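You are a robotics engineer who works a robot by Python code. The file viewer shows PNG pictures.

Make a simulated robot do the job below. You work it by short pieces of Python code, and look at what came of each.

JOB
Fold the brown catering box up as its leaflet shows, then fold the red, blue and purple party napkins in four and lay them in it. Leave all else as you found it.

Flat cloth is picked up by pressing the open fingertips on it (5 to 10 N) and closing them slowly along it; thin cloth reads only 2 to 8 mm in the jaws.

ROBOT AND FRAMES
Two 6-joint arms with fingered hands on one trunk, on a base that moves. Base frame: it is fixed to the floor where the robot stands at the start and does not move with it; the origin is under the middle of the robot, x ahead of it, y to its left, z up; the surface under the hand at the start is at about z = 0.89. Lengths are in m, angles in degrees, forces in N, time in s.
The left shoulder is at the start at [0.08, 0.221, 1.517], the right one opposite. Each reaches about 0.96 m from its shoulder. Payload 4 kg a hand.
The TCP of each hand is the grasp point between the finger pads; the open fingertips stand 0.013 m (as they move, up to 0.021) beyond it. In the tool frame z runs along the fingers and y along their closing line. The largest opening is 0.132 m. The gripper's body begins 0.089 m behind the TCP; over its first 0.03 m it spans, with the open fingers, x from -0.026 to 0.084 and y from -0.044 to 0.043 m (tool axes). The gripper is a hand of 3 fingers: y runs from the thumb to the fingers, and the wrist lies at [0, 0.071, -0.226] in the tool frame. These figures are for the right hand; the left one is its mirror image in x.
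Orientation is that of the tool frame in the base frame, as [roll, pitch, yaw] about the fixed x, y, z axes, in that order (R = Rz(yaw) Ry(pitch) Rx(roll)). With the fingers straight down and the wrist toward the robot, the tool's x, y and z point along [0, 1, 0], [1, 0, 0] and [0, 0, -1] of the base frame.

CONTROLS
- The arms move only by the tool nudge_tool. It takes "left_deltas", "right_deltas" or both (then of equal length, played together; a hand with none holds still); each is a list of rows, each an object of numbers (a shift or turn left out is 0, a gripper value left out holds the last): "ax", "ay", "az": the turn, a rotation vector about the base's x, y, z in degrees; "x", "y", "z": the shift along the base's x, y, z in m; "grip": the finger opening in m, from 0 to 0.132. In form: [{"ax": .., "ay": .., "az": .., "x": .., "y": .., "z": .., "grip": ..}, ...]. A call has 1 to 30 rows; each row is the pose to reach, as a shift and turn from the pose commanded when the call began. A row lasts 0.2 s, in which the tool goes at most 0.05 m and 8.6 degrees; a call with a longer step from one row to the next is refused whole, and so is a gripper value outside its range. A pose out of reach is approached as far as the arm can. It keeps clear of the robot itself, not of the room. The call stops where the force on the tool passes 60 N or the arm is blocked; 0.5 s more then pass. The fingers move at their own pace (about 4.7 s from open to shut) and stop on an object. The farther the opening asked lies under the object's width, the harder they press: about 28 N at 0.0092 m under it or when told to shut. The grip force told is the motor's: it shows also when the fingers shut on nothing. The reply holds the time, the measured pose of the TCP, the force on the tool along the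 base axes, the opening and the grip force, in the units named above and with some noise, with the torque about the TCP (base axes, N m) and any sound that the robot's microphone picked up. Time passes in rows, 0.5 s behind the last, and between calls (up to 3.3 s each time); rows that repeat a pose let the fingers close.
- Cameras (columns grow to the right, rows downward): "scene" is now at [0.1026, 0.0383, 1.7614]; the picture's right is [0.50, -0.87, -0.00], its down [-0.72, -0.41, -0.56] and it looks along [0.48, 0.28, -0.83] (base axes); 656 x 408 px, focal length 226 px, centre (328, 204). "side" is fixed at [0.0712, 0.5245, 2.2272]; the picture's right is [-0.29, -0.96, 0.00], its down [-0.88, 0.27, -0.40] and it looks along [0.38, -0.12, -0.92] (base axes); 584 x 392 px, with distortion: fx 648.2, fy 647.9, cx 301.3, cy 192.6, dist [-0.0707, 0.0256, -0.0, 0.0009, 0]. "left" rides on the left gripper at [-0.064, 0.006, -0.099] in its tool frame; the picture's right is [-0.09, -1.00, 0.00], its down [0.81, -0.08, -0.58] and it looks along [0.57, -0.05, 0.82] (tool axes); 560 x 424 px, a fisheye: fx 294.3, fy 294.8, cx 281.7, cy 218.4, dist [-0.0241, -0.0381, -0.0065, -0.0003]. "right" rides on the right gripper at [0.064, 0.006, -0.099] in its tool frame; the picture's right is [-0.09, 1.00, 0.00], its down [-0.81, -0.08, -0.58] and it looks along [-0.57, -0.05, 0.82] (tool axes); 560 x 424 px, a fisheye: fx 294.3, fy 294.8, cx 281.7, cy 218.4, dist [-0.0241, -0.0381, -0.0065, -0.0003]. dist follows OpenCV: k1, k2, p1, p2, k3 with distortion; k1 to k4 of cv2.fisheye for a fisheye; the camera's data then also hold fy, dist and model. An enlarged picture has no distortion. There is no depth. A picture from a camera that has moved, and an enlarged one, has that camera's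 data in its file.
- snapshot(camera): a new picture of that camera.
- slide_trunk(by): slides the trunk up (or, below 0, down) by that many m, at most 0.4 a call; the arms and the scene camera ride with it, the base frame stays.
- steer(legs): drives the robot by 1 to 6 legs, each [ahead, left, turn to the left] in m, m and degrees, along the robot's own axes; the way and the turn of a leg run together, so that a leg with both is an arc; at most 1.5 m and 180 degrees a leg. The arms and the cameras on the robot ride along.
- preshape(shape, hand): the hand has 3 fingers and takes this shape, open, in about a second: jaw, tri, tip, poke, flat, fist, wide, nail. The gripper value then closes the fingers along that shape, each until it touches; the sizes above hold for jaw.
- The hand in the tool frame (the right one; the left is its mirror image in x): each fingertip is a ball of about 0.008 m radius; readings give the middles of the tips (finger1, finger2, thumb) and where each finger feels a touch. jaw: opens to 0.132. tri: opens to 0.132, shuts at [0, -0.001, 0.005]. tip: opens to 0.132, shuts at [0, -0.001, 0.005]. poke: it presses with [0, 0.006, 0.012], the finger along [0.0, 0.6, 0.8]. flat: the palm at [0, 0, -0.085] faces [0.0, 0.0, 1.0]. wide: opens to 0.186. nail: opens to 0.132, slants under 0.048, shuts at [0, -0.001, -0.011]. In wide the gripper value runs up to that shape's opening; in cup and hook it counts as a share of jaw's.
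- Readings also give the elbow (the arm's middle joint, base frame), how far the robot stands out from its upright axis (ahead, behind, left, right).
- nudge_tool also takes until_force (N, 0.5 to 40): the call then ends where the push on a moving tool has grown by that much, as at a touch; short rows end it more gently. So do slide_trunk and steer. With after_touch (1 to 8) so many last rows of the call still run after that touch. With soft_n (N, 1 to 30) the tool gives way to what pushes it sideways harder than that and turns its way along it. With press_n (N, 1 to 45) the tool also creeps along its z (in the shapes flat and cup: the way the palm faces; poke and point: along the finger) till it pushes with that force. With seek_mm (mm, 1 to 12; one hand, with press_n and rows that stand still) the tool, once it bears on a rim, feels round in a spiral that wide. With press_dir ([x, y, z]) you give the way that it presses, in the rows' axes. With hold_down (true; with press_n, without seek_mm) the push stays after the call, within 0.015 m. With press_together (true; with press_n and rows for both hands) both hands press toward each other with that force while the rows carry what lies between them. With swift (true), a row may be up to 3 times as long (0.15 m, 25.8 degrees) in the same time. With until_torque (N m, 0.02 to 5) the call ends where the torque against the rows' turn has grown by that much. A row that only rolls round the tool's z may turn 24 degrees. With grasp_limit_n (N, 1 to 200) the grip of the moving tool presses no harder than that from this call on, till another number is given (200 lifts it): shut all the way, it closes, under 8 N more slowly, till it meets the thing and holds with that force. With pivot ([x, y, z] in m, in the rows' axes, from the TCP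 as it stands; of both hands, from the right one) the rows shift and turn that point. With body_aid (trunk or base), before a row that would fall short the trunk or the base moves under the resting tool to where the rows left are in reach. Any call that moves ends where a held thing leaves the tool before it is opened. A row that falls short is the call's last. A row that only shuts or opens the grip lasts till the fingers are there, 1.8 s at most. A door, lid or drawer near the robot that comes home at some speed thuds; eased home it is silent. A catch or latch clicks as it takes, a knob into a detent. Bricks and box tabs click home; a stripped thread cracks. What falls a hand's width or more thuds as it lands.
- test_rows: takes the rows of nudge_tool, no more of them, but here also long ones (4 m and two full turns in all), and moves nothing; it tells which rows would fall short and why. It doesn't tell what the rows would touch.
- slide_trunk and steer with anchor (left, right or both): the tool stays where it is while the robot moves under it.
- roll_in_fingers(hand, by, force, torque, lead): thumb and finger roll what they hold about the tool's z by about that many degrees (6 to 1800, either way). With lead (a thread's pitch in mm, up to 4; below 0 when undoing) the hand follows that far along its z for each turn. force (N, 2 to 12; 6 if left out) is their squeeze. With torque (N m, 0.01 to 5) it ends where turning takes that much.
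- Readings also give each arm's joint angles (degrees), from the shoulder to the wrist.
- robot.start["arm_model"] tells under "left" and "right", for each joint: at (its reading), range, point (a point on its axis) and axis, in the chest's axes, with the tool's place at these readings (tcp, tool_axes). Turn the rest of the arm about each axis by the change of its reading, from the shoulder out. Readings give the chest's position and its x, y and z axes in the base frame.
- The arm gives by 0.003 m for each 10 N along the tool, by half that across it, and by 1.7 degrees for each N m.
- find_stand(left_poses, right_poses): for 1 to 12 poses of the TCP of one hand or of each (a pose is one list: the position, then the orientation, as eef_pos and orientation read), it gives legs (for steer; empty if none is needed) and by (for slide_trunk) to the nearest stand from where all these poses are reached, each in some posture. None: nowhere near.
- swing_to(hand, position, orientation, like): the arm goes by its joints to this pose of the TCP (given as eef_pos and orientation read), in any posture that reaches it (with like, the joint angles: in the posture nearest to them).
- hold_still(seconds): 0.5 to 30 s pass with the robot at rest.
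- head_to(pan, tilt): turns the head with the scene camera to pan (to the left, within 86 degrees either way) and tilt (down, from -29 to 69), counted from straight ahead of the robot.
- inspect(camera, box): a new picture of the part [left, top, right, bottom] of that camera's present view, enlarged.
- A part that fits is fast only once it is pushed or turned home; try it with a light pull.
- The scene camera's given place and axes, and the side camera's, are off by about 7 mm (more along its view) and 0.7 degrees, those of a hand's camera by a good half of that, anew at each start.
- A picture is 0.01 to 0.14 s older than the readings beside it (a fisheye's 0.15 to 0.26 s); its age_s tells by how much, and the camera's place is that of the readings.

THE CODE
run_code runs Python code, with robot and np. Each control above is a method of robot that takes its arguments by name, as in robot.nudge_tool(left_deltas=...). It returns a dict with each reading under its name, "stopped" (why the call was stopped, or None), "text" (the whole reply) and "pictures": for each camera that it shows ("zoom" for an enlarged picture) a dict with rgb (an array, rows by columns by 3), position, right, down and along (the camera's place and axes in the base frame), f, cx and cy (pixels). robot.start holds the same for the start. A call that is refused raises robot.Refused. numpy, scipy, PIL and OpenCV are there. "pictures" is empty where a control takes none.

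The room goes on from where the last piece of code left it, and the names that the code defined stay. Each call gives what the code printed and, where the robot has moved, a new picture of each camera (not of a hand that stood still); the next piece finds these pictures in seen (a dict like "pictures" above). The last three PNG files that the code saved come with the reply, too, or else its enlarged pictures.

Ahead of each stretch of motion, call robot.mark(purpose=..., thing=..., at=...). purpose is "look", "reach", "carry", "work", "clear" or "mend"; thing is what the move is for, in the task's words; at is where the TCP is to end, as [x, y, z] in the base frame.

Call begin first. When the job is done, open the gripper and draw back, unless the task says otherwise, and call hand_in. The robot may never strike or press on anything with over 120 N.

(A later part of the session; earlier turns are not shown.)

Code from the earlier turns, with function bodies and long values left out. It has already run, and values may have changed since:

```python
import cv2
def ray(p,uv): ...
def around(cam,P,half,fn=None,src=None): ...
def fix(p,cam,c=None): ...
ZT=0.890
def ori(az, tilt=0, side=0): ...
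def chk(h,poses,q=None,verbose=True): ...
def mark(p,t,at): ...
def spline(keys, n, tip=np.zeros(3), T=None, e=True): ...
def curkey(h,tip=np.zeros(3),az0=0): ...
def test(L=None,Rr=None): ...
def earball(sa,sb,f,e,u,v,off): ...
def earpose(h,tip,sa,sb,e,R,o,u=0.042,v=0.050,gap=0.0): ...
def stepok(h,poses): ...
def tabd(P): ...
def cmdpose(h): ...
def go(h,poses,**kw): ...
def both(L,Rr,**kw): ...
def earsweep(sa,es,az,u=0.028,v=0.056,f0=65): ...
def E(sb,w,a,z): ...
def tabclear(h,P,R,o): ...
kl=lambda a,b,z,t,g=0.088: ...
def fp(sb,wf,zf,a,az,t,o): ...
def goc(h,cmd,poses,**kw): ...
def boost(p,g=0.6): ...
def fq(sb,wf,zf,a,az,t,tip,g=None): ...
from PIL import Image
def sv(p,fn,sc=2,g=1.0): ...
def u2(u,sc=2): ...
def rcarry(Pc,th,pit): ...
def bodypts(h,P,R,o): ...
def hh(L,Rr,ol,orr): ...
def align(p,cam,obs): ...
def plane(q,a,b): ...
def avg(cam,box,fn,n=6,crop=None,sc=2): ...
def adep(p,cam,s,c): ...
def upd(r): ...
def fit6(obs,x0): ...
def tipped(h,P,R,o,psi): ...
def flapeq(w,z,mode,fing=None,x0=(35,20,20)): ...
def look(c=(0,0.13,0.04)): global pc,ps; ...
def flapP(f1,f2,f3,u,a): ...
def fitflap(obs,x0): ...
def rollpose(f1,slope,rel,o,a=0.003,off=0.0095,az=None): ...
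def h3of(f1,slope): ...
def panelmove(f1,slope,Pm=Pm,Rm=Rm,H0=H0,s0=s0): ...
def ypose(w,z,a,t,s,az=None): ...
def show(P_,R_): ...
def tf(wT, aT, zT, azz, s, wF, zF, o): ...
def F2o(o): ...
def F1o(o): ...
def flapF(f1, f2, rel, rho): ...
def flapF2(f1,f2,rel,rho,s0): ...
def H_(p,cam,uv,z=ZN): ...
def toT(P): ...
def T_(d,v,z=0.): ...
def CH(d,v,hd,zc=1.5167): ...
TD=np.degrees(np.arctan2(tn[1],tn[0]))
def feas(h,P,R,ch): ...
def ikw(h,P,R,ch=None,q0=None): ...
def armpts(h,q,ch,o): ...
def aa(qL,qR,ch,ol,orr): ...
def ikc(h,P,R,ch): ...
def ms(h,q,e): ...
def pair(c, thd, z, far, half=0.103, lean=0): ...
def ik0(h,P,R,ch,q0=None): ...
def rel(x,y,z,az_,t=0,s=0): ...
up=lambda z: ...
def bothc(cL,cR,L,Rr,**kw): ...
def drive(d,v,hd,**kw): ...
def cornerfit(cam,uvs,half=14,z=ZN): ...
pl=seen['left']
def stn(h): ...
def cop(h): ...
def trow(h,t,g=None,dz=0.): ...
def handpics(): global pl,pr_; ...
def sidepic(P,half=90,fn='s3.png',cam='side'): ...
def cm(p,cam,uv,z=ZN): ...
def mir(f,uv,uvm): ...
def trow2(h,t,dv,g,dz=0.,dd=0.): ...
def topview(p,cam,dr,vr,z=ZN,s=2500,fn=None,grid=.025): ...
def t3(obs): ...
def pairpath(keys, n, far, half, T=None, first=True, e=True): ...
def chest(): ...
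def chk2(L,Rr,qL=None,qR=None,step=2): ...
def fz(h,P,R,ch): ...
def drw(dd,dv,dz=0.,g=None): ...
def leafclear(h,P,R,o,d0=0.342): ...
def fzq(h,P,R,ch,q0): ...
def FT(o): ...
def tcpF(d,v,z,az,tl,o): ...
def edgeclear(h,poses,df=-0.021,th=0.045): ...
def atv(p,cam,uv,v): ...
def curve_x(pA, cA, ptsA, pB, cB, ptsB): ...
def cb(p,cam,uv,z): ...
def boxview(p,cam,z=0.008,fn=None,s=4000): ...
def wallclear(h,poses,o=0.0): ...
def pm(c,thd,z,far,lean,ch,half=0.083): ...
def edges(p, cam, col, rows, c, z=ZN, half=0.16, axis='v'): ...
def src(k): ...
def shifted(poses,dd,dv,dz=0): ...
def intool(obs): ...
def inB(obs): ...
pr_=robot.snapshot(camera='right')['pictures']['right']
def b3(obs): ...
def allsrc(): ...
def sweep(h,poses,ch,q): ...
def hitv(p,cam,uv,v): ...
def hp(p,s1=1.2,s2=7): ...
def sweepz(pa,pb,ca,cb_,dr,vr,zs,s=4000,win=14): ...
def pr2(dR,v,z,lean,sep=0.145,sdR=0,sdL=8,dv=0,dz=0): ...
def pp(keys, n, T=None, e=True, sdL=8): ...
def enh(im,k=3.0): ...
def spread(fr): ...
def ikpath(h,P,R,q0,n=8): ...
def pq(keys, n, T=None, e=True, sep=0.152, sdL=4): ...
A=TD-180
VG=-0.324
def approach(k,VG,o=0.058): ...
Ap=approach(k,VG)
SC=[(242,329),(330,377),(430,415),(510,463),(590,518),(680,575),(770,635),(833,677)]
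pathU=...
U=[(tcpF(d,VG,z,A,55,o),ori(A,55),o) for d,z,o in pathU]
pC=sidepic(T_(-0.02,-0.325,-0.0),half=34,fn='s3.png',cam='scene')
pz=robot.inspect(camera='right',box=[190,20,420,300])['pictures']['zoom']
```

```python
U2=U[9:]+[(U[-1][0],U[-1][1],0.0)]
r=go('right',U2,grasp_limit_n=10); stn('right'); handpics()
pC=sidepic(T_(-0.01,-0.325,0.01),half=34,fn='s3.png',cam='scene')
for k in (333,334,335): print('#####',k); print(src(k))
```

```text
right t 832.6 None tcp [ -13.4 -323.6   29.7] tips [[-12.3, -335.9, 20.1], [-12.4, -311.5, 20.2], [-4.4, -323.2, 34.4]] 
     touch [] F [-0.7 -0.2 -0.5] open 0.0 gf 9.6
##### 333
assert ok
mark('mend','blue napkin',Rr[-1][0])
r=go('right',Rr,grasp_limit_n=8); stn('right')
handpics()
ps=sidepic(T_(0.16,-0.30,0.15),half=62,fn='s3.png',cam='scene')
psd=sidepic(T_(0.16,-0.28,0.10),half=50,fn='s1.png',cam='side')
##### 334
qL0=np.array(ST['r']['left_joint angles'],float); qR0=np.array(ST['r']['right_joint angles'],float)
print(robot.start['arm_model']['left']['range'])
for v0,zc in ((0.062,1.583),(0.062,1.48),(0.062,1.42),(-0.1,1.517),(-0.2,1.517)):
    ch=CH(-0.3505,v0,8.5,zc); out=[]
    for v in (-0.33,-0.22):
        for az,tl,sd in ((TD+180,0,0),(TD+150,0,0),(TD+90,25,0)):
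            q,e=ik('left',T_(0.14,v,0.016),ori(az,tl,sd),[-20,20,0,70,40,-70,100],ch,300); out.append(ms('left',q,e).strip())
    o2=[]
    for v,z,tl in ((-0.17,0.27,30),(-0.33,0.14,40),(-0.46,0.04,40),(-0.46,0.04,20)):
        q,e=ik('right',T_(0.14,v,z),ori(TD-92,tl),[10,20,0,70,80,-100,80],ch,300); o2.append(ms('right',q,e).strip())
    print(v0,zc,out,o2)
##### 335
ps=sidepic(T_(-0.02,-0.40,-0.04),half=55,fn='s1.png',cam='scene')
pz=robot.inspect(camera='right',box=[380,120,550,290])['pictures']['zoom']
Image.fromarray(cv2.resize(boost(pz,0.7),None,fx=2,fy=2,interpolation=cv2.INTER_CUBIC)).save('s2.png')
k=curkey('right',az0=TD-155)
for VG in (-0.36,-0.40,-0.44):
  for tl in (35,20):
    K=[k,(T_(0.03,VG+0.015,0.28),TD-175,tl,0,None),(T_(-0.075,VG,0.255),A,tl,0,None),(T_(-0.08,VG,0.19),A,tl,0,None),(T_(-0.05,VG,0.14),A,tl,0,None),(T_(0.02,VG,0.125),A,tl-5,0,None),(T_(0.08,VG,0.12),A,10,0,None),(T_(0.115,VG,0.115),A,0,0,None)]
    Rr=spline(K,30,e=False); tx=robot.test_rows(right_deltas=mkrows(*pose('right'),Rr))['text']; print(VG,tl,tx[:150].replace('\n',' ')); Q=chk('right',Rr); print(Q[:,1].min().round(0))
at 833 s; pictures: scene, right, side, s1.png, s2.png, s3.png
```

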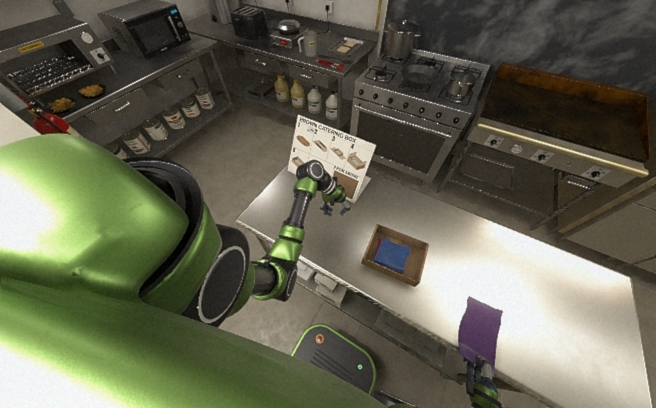

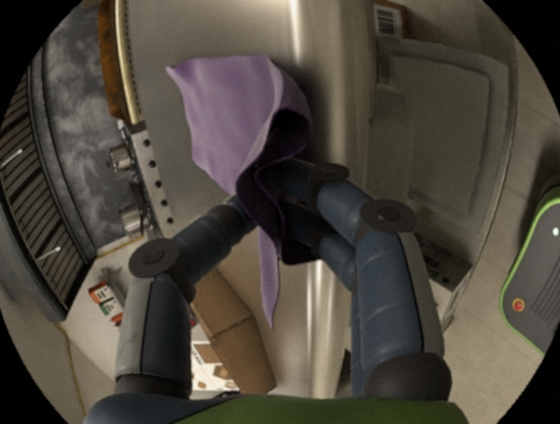

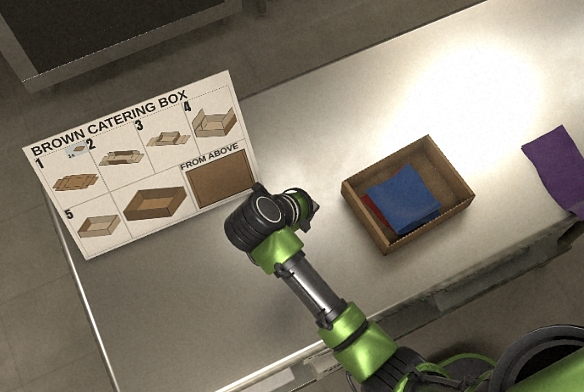

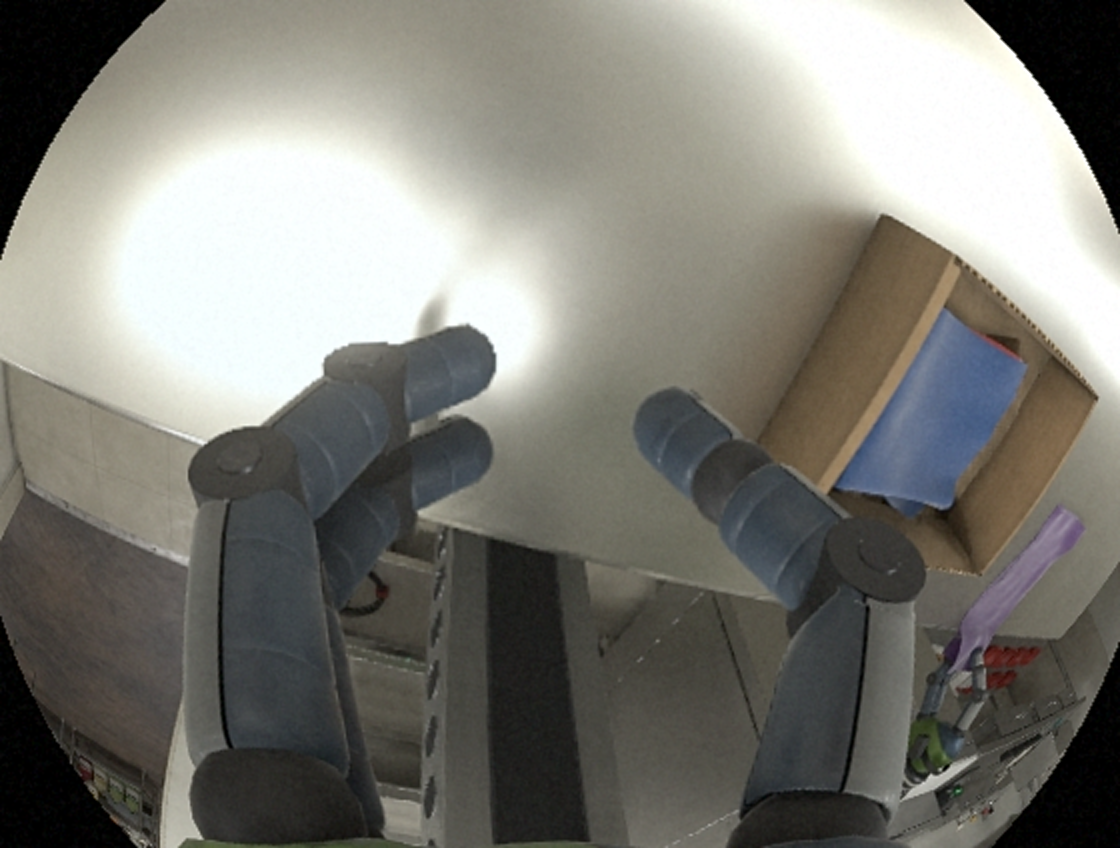

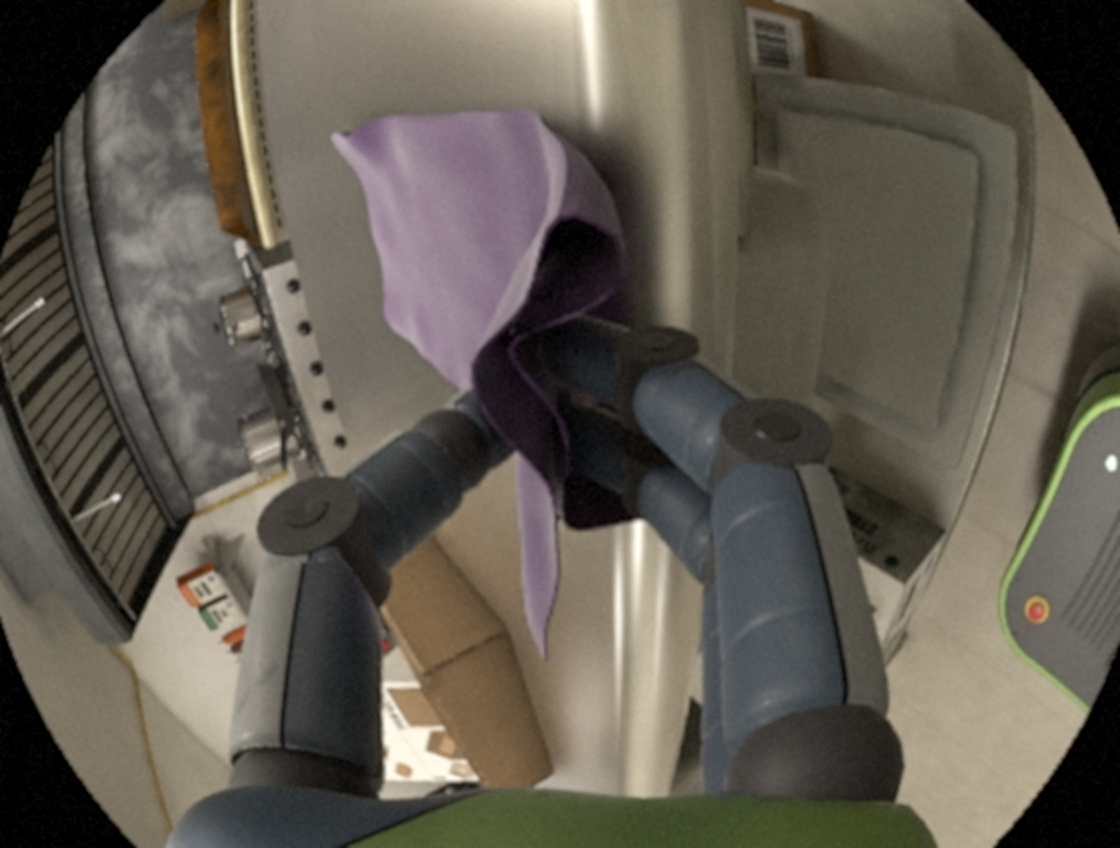

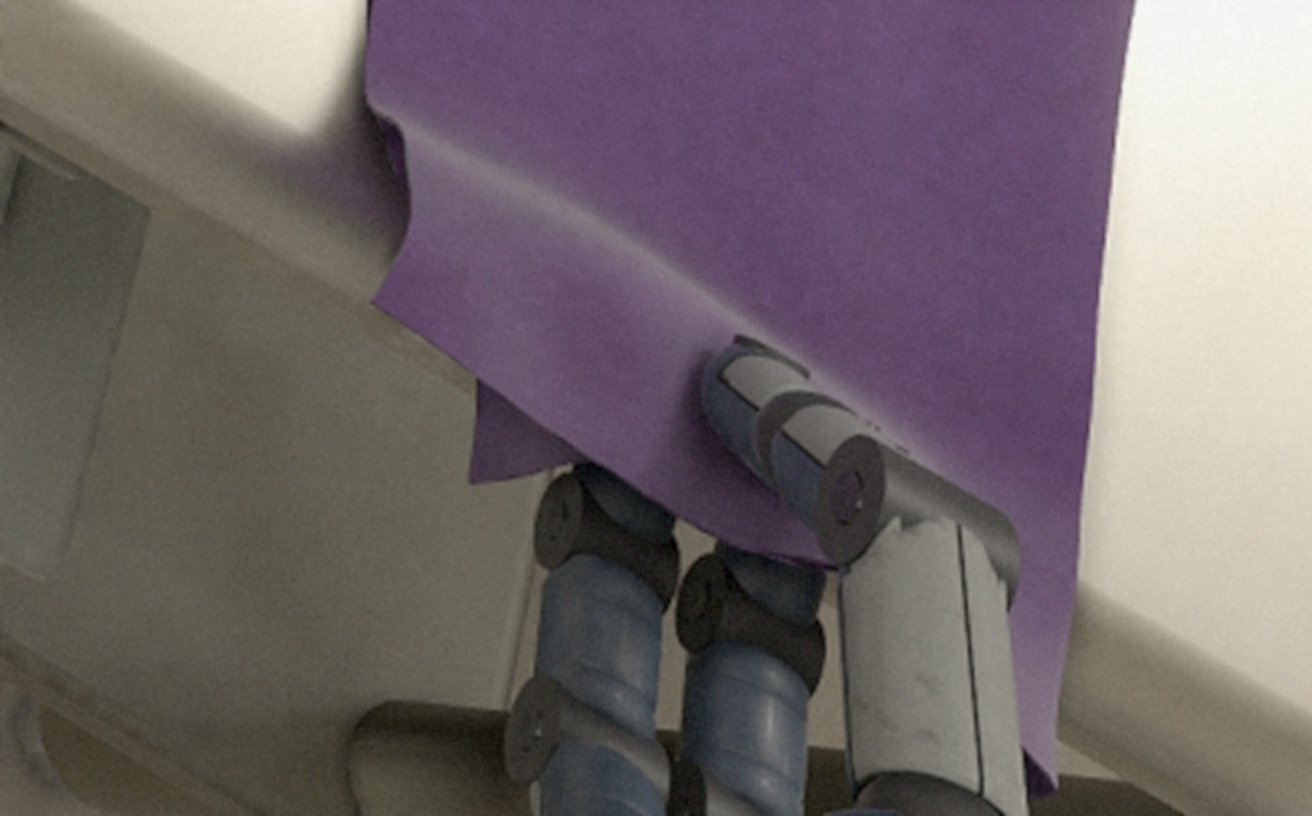

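```python
VH=-0.368
k=curkey('right',az0=TD-180)
K=[k,(T_(0.022,-0.338,0.10),A+1,46,0,None),(T_(0.03,-0.355,0.19),A+3,38,0,None),(T_(-0.015,VH+0.002,0.246),A+2,36,0,None),(T_(-0.072,VH,0.235),A,36,0,None),(T_(-0.080,VH,0.18),A,36,0,None),(T_(-0.055,VH,0.125),A,36,0,None),(T_(0.005,VH,0.10),A,34,0,None)]
Rr=spline(K,28,e=False); assert test(None,Rr) and stepok('right',Rr); chk('right',Rr)
print([(1000*toT(p[0])).round(0)[[0,2]].tolist() for p in Rr])
mark('work','purple napkin',Rr[-1][0])
r=go('right',Rr); stn('right'); handpics()
pC=sidepic(T_(-0.01,VH,0.0),half=50,fn='s3.png',cam='scene')
pzl=around('left',T_(0.0,VH,0.0),40,None,src=pl); Image.fromarray(cv2.resize(boost(pzl,0.7),None,fx=2,fy=2,interpolation=cv2.INTER_CUBIC)).save('s1.png')
```

```text
right max step [0.021 2.17 ] 28
right bad [] min margin 17.4 end [ 66. -22. 105.  75. -64.  90.]
[[-3.0, 44.0], [6.0, 59.0], [14.0, 75.0], [20.0, 91.0], [23.0, 107.0], [26.0, 124.0], [28.0, 142.0], [29.0, 160.0], [30.0, 177.0], [30.0, 193.0], [24.0, 210.0], [13.0, 228.0], [-1.0, 241.0], [-15.0, 246.0], [-33.0, 245.0], [-53.0, 242.0], [-69.0, 237.0], [-74.0, 229.0], [-78.0, 213.0], [-80.0, 192.0], [-80.0, 175.0], [-75.0, 157.0], [-67.0, 141.0], [-57.0, 127.0], [-46.0, 118.0], [-32.0, 110.0], [-15.0, 104.0], [5.0, 100.0]]
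  right t 839.2 None tcp [   4.7 -368.1   99.6] tips [[3.0, -379.6, 91.1], [2.4, -355.9, 90.5], [14.2, -367.8, 100.0]] 
     touch [] F [-0.2 -0.1 -0.8] open 0.0 gf 10.6
at 839 s; pictures: scene, right, side, s2.png, s3.png, s1.png
```

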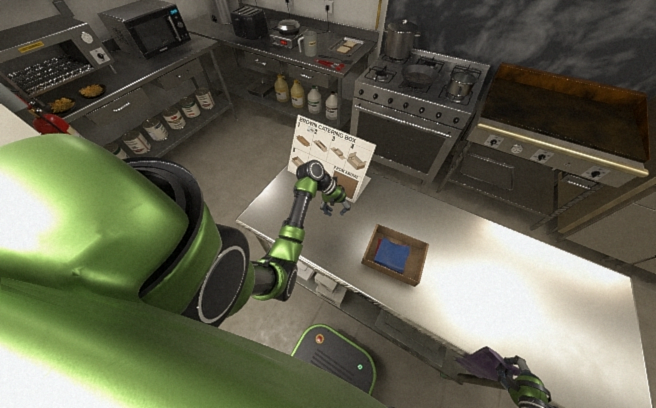

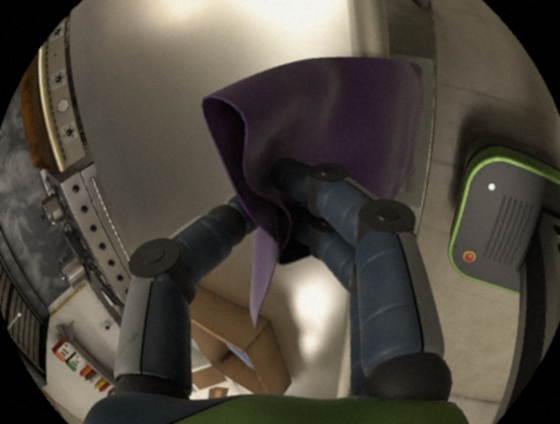

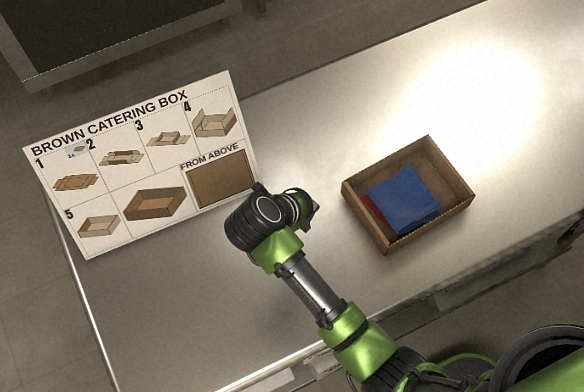

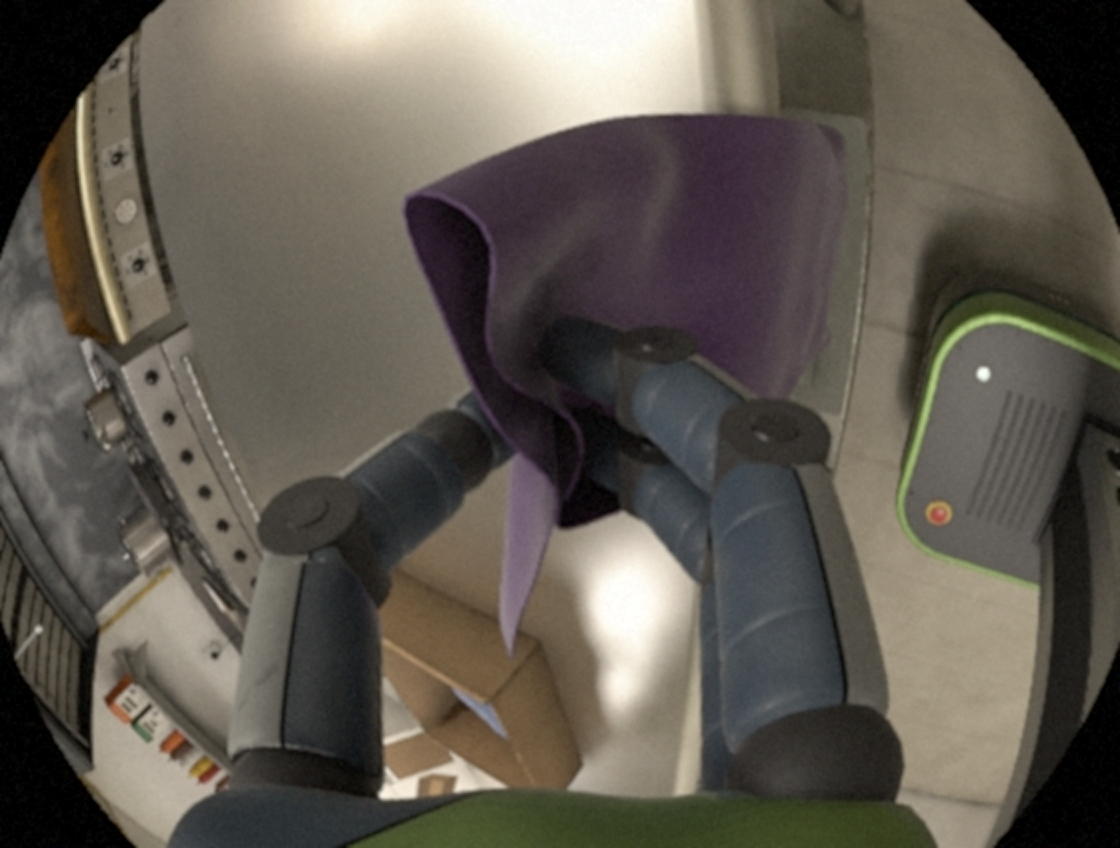

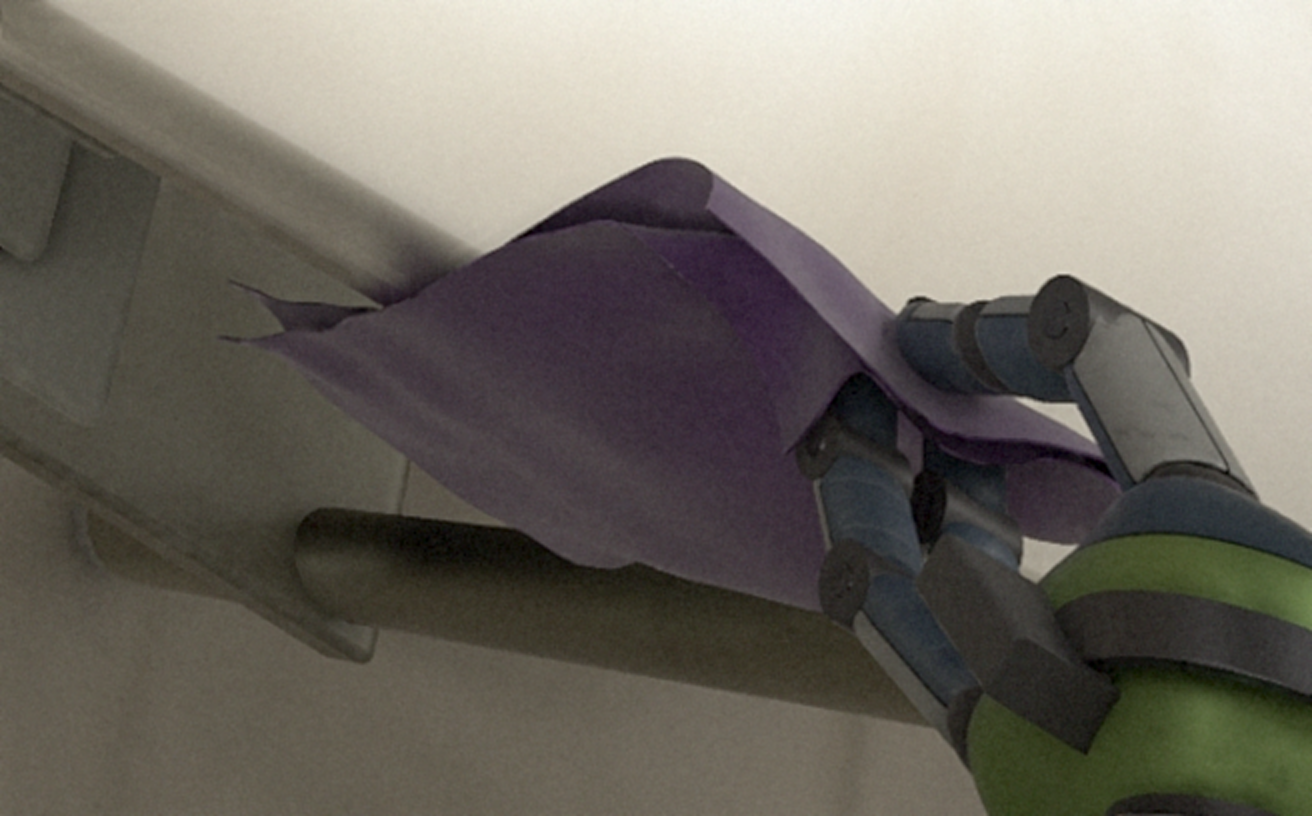

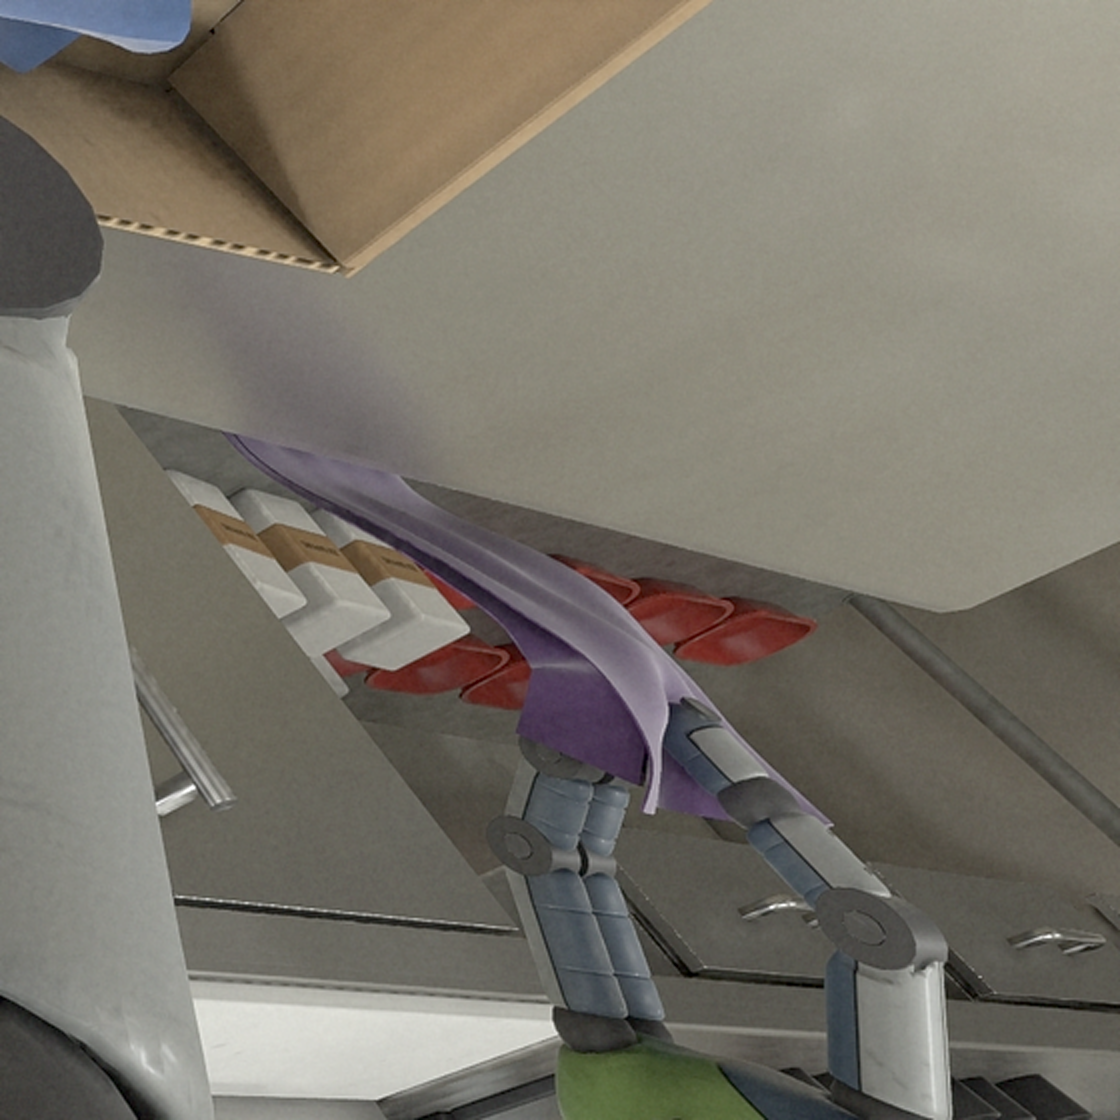

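```python
k=curkey('right',az0=TD-180)
K=[k,(T_(0.045,VH,0.098),A,28,0,None),(T_(0.08,VH,0.098),A,19,0,None),(T_(0.116,VH,0.098),A,9,0,None)]
Rr=spline(K,10,e=False); assert test(None,Rr) and stepok('right',Rr)
mark('work','purple napkin',Rr[-1][0])
r=go('right',Rr); stn('right'); handpics()
pC=sidepic(T_(0.03,VH,0.02),half=46,fn='s3.png',cam='scene')
pzl=around('left',T_(0.04,VH,0.03),30,None,src=pl); Image.fromarray(cv2.resize(boost(pzl,0.7),None,fx=2,fy=2,interpolation=cv2.INTER_CUBIC)).save('s1.png')
```

```text
right max step [0.011 3.165] 10
  right t 841.8 None tcp [ 115.9 -368.    96.9] tips [[110.8, -379.5, 89.9], [109.8, -355.8, 89.5], [124.6, -367.5, 93.2]] 
     touch [] F [ 0.2 -0.3 -0.2] open 0.0 gf 10.4
at 843 s; pictures: scene, right, side, s2.png, s3.png, s1.png
```

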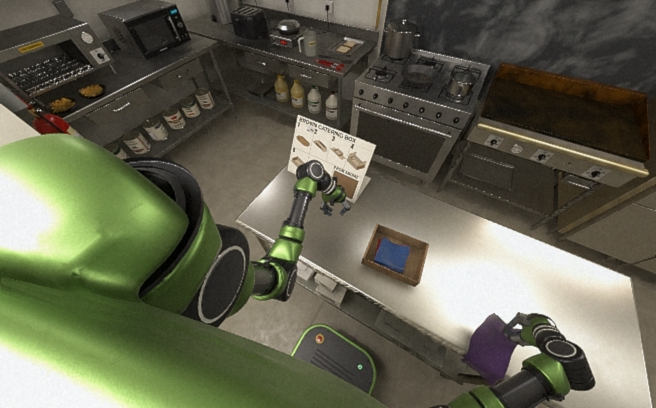

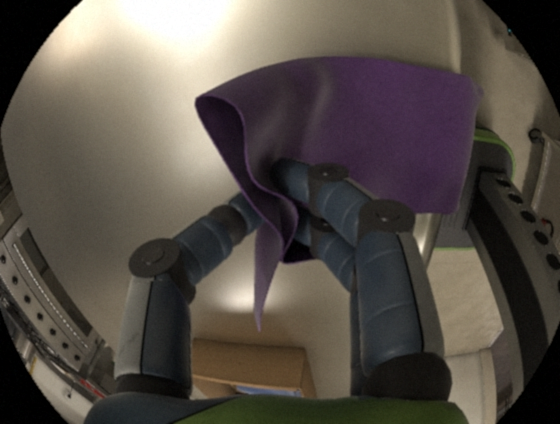

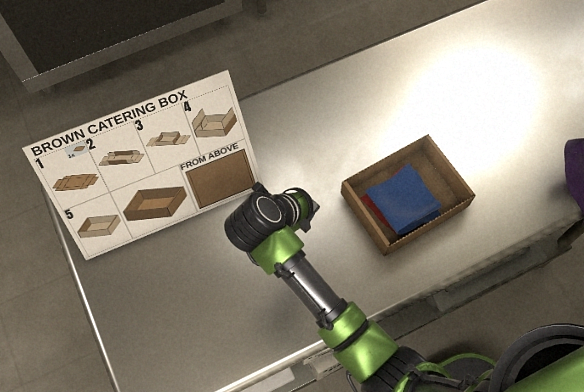

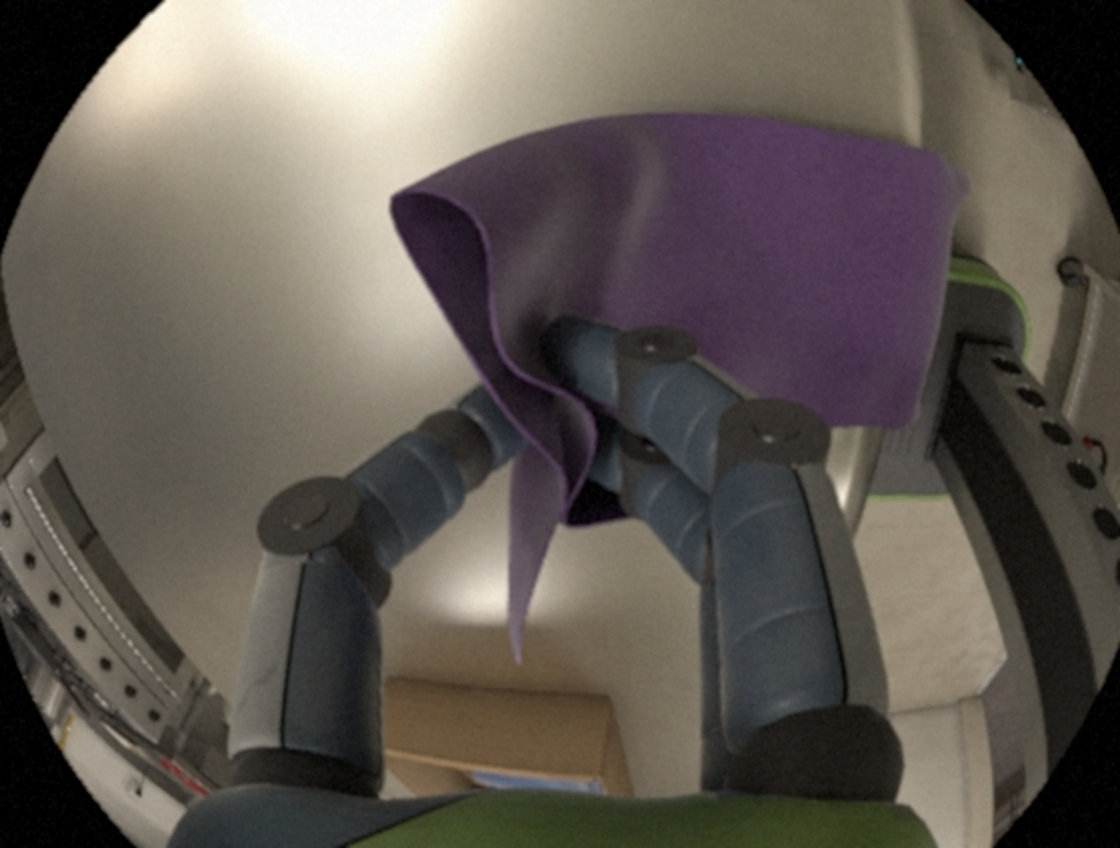

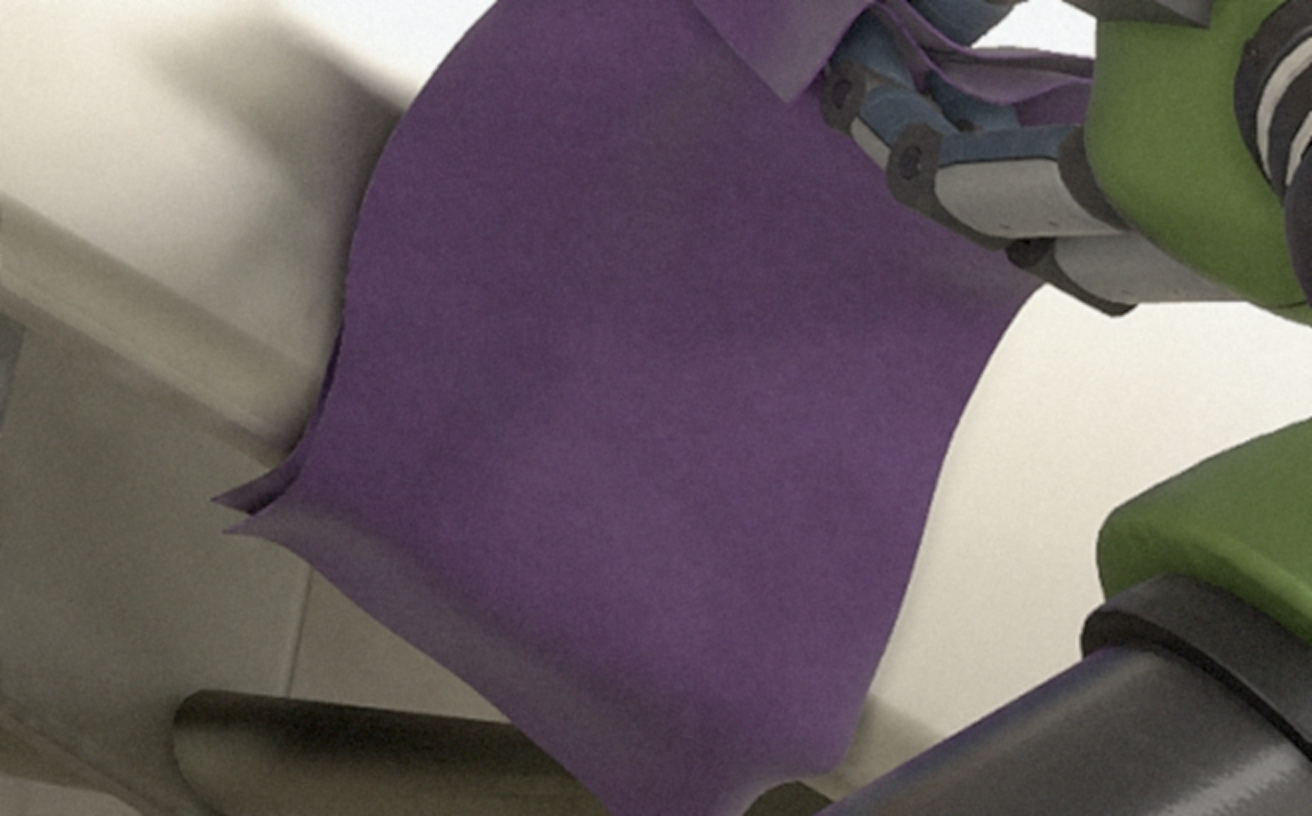

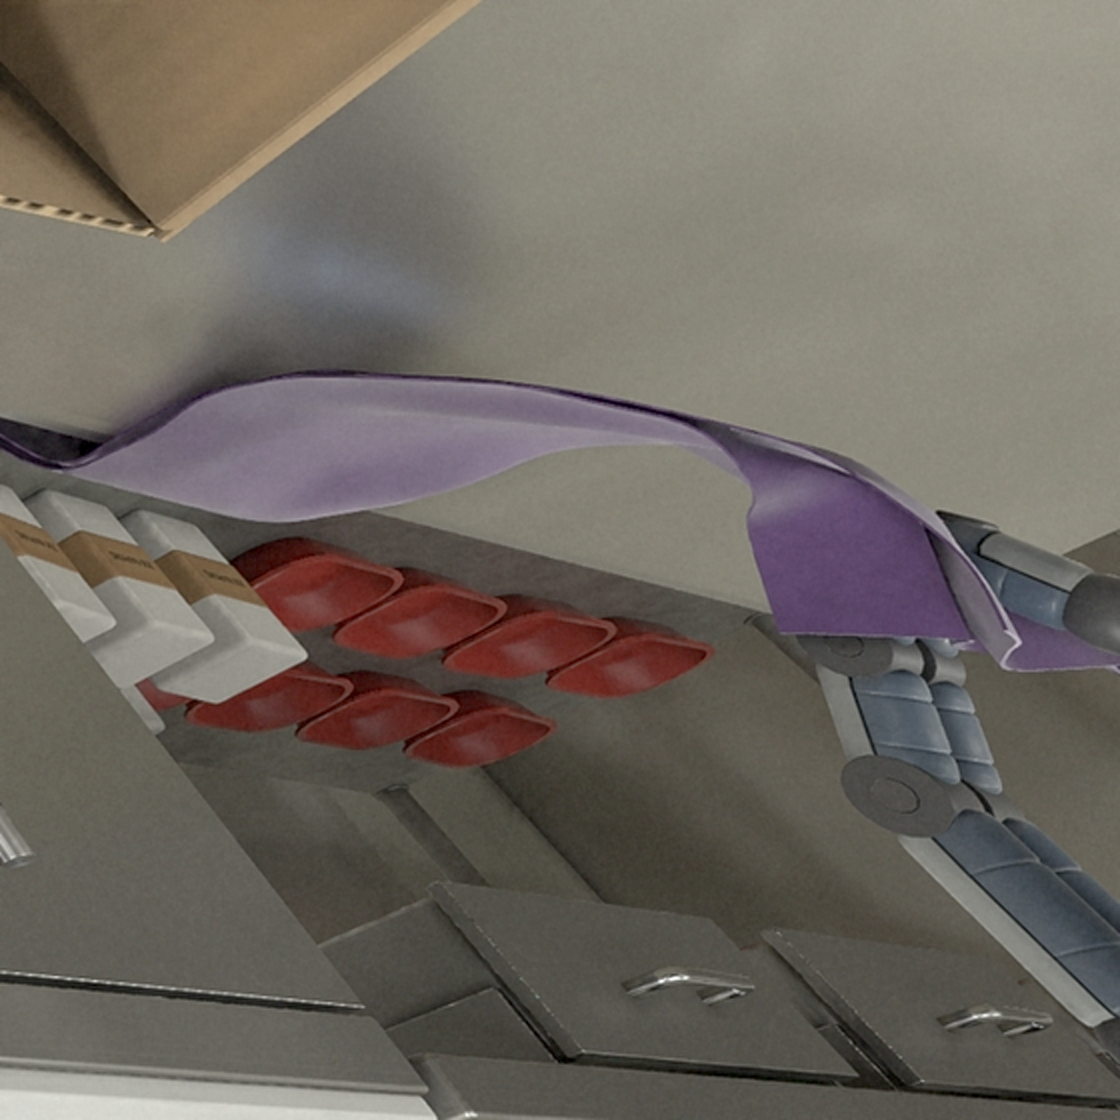

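```python
ps=sidepic(T_(-0.01,-0.32,-0.01),half=40,fn='s1.png',cam='side')
pzl2=around('left',T_(-0.02,-0.33,-0.015),22,None,src=pl); Image.fromarray(cv2.resize(boost(pzl2,0.7),None,fx=2,fy=2,interpolation=cv2.INTER_CUBIC)).save('s2.png')
im=topview(pr_,'right',(-0.07,0.2),(-0.48,-0.26),z=ZT+0.003,s=3500); Image.fromarray(enh(im,1.6)).save('s3.png')
for uv in ((222,531),(212,500)): print([cm(pC,'scene',uv,ZT+z).tolist() for z in (-0.02,-0.03,-0.04,-0.05)])
```

```text
[[-34.9, -297.4], [-32.5, -301.5], [-30.2, -305.7], [-27.9, -309.8]]
[[-29.7, -293.9], [-27.3, -298.0], [-25.0, -302.1], [-22.6, -306.2]]
at 843 s; pictures: s1.png, s2.png, s3.png
```

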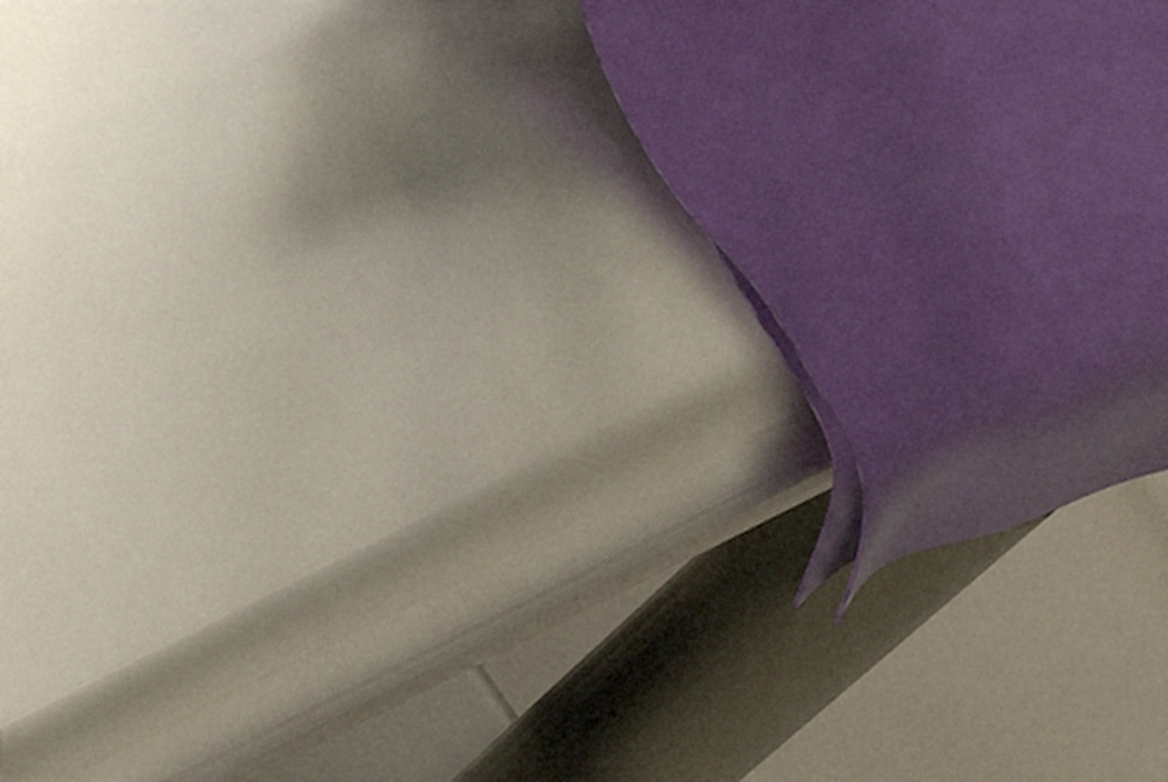

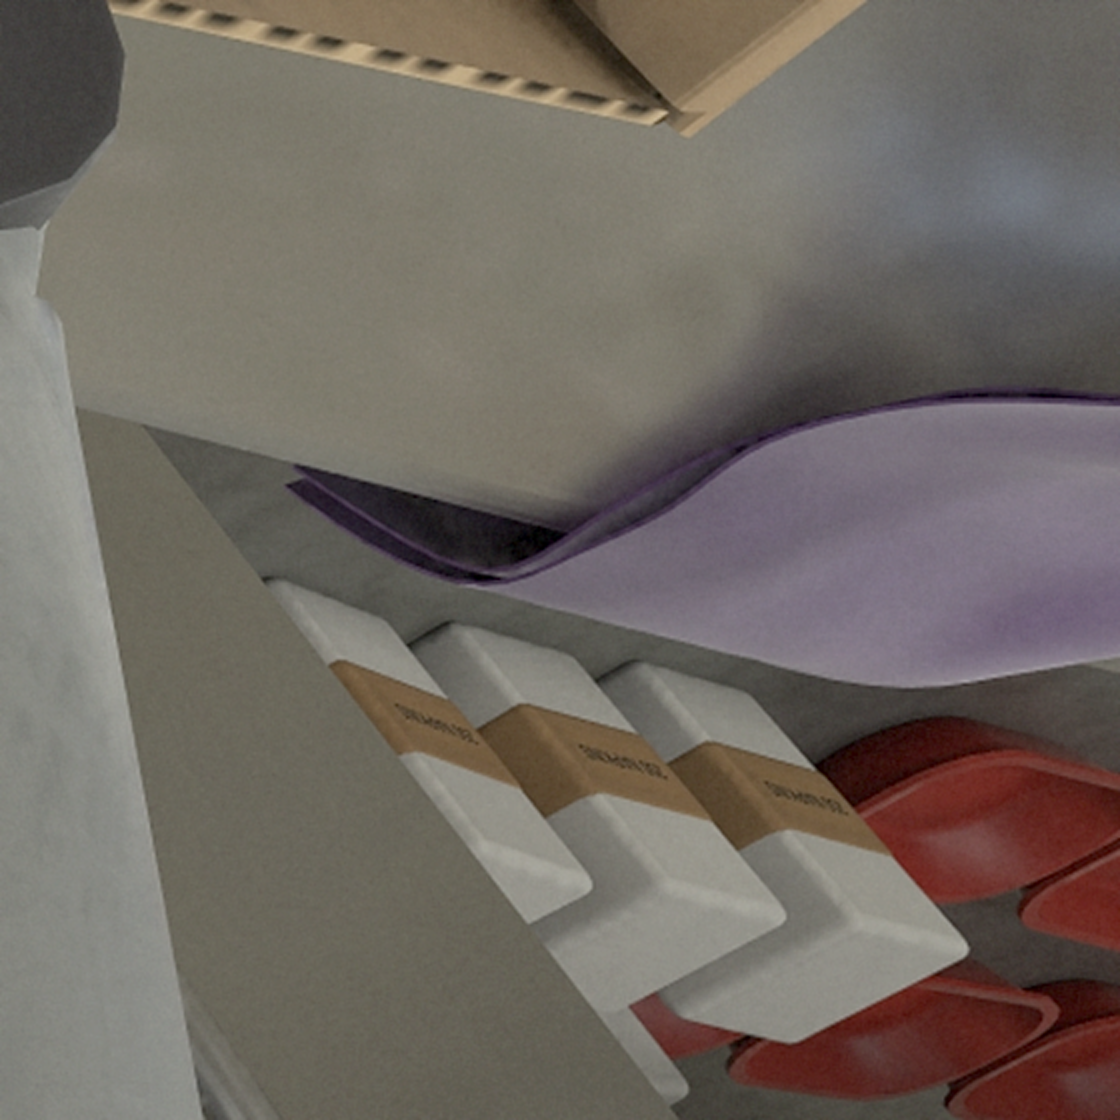

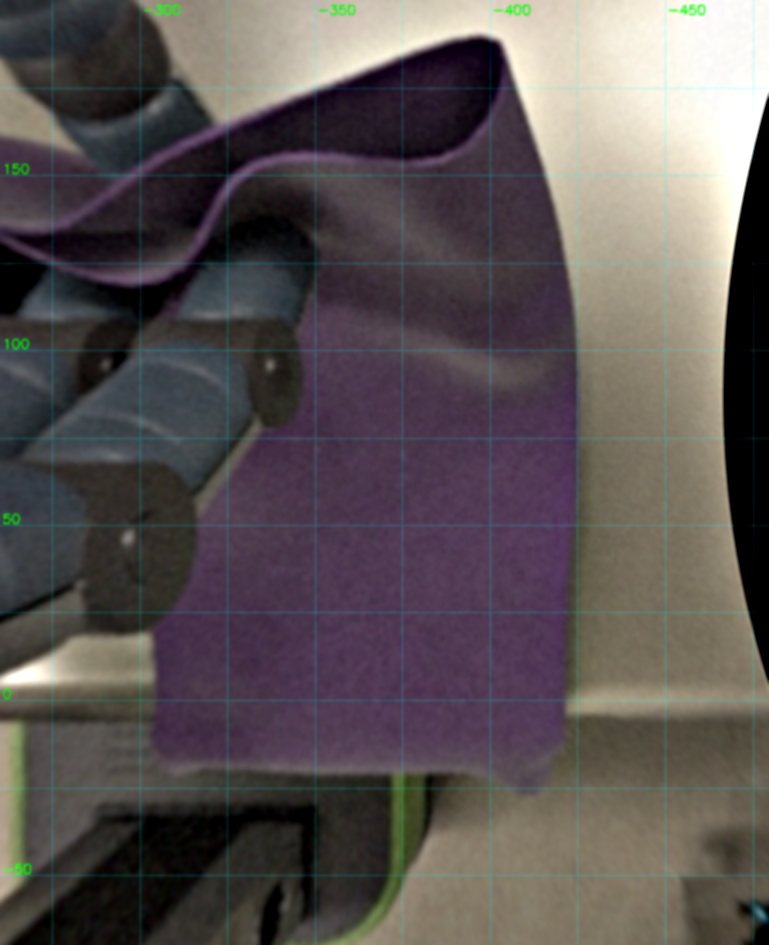

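```python
print('upper layer corner',t3([(pC,'scene',(222,531)),(pzl2,'left',(286,485))]))
print('lower layer corner',t3([(pC,'scene',(212,500)),(pzl2,'left',(295,466))]))
# profile of the hem side (left cam, plane v=-0.305)
def onv(p,cam,uv,v):
    o,d=ray(fix(p,cam),u2(uv)); oT=toT(o); dT=toT(o+d)-oT; s=(v-oT[1])/dT[1]; return (1000*(oT+s*dT)).round(0)[[0,2]]
pr1=np.array([onv(pzl2,'left',uv,-0.304) for uv in ((286,485),(380,545),(460,585),(500,583),(560,550),(660,505),(750,445),(850,412),(980,392))])
pr2_=np.array([onv(pzl,'left',uv,-0.308) for uv in ((330,372),(450,380),(560,393),(690,420),(780,445),(860,475),(930,520),(980,580),(1015,635),(1005,665))])
print(pr1.tolist(),pr2_.tolist())
PRF=np.r_[pr1,pr2_[1:]]; print(np.cumsum(np.r_[0,np.linalg.norm(np.diff(PRF,axis=0),axis=1)]).round())
print('inner dog-ear corner',t3([(pzl,'left',(781,634)),(pC,'scene',(789,102))]))
```

```text
upper layer corner (array([ -32.7, -300.3,  -25.7]), [[3.4, -2.9], [-6.7, -0.3]])
lower layer corner (array([ -27.7, -296.7,  -25.6]), [[2.8, -2.6], [-5.6, -0.3]])
[[-33.0, -27.0], [-27.0, -12.0], [-21.0, -1.0], [-15.0, 2.0], [-4.0, 3.0], [13.0, 5.0], [30.0, 4.0], [44.0, 8.0], [60.0, 14.0]] [[63.0, 15.0], [84.0, 31.0], [100.0, 45.0], [116.0, 63.0], [125.0, 75.0], [132.0, 87.0], [133.0, 99.0], [130.0, 112.0], [126.0, 122.0], [120.0, 126.0]]
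[  0.  16.  29.  35.  46.  64.  81.  95. 112. 142. 163. 187. 202. 216. 228. 241. 252. 259.]
inner dog-ear corner (array([  85.1, -340.9,   98.4]), [[-2.0, -0.4], [1.0, -1.8]])
at 843 s; pictures: none, as the robot has not moved
```

```python
k=curkey('right',az0=TD-180)
K=[k,(T_(0.122,VH,0.097),A,8,0,None),(T_(0.09,VH+0.001,0.099),A,13,0,None),(T_(0.056,VH+0.002,0.091),A,20,0,None),(T_(0.03,VH+0.003,0.070),A,26,0,None),(T_(0.004,VH+0.003,0.046),A,31,0,None)]
Rr=spline(K,17,T=[0,2,6,9.5,13,17],e=False); assert test(None,Rr) and stepok('right',Rr)
mark('work','purple napkin',T_(-0.018,VH,0.026))
r=go('right',Rr); stn('right'); handpics()
pC=sidepic(T_(0.02,VH,0.015),half=40,fn='s3.png',cam='scene')
pzl=around('left',T_(0.02,-0.33,0.015),24,None,src=pl); Image.fromarray(cv2.resize(boost(pzl,0.7),None,fx=2,fy=2,interpolation=cv2.INTER_CUBIC)).save('s1.png')
```

```text
right max step [0.01 2.12] 17
  right t 846.6 None tcp [   4.6 -364.8   46.8] tips [[1.8, -376.7, 38.2], [1.7, -352.6, 37.8], [14.1, -364.4, 46.7]] 
     touch [] F [ 0.3 -0.1 -0.7] open 0.0 gf 9.9
at 847 s; pictures: scene, right, side, s2.png, s3.png, s1.png
```

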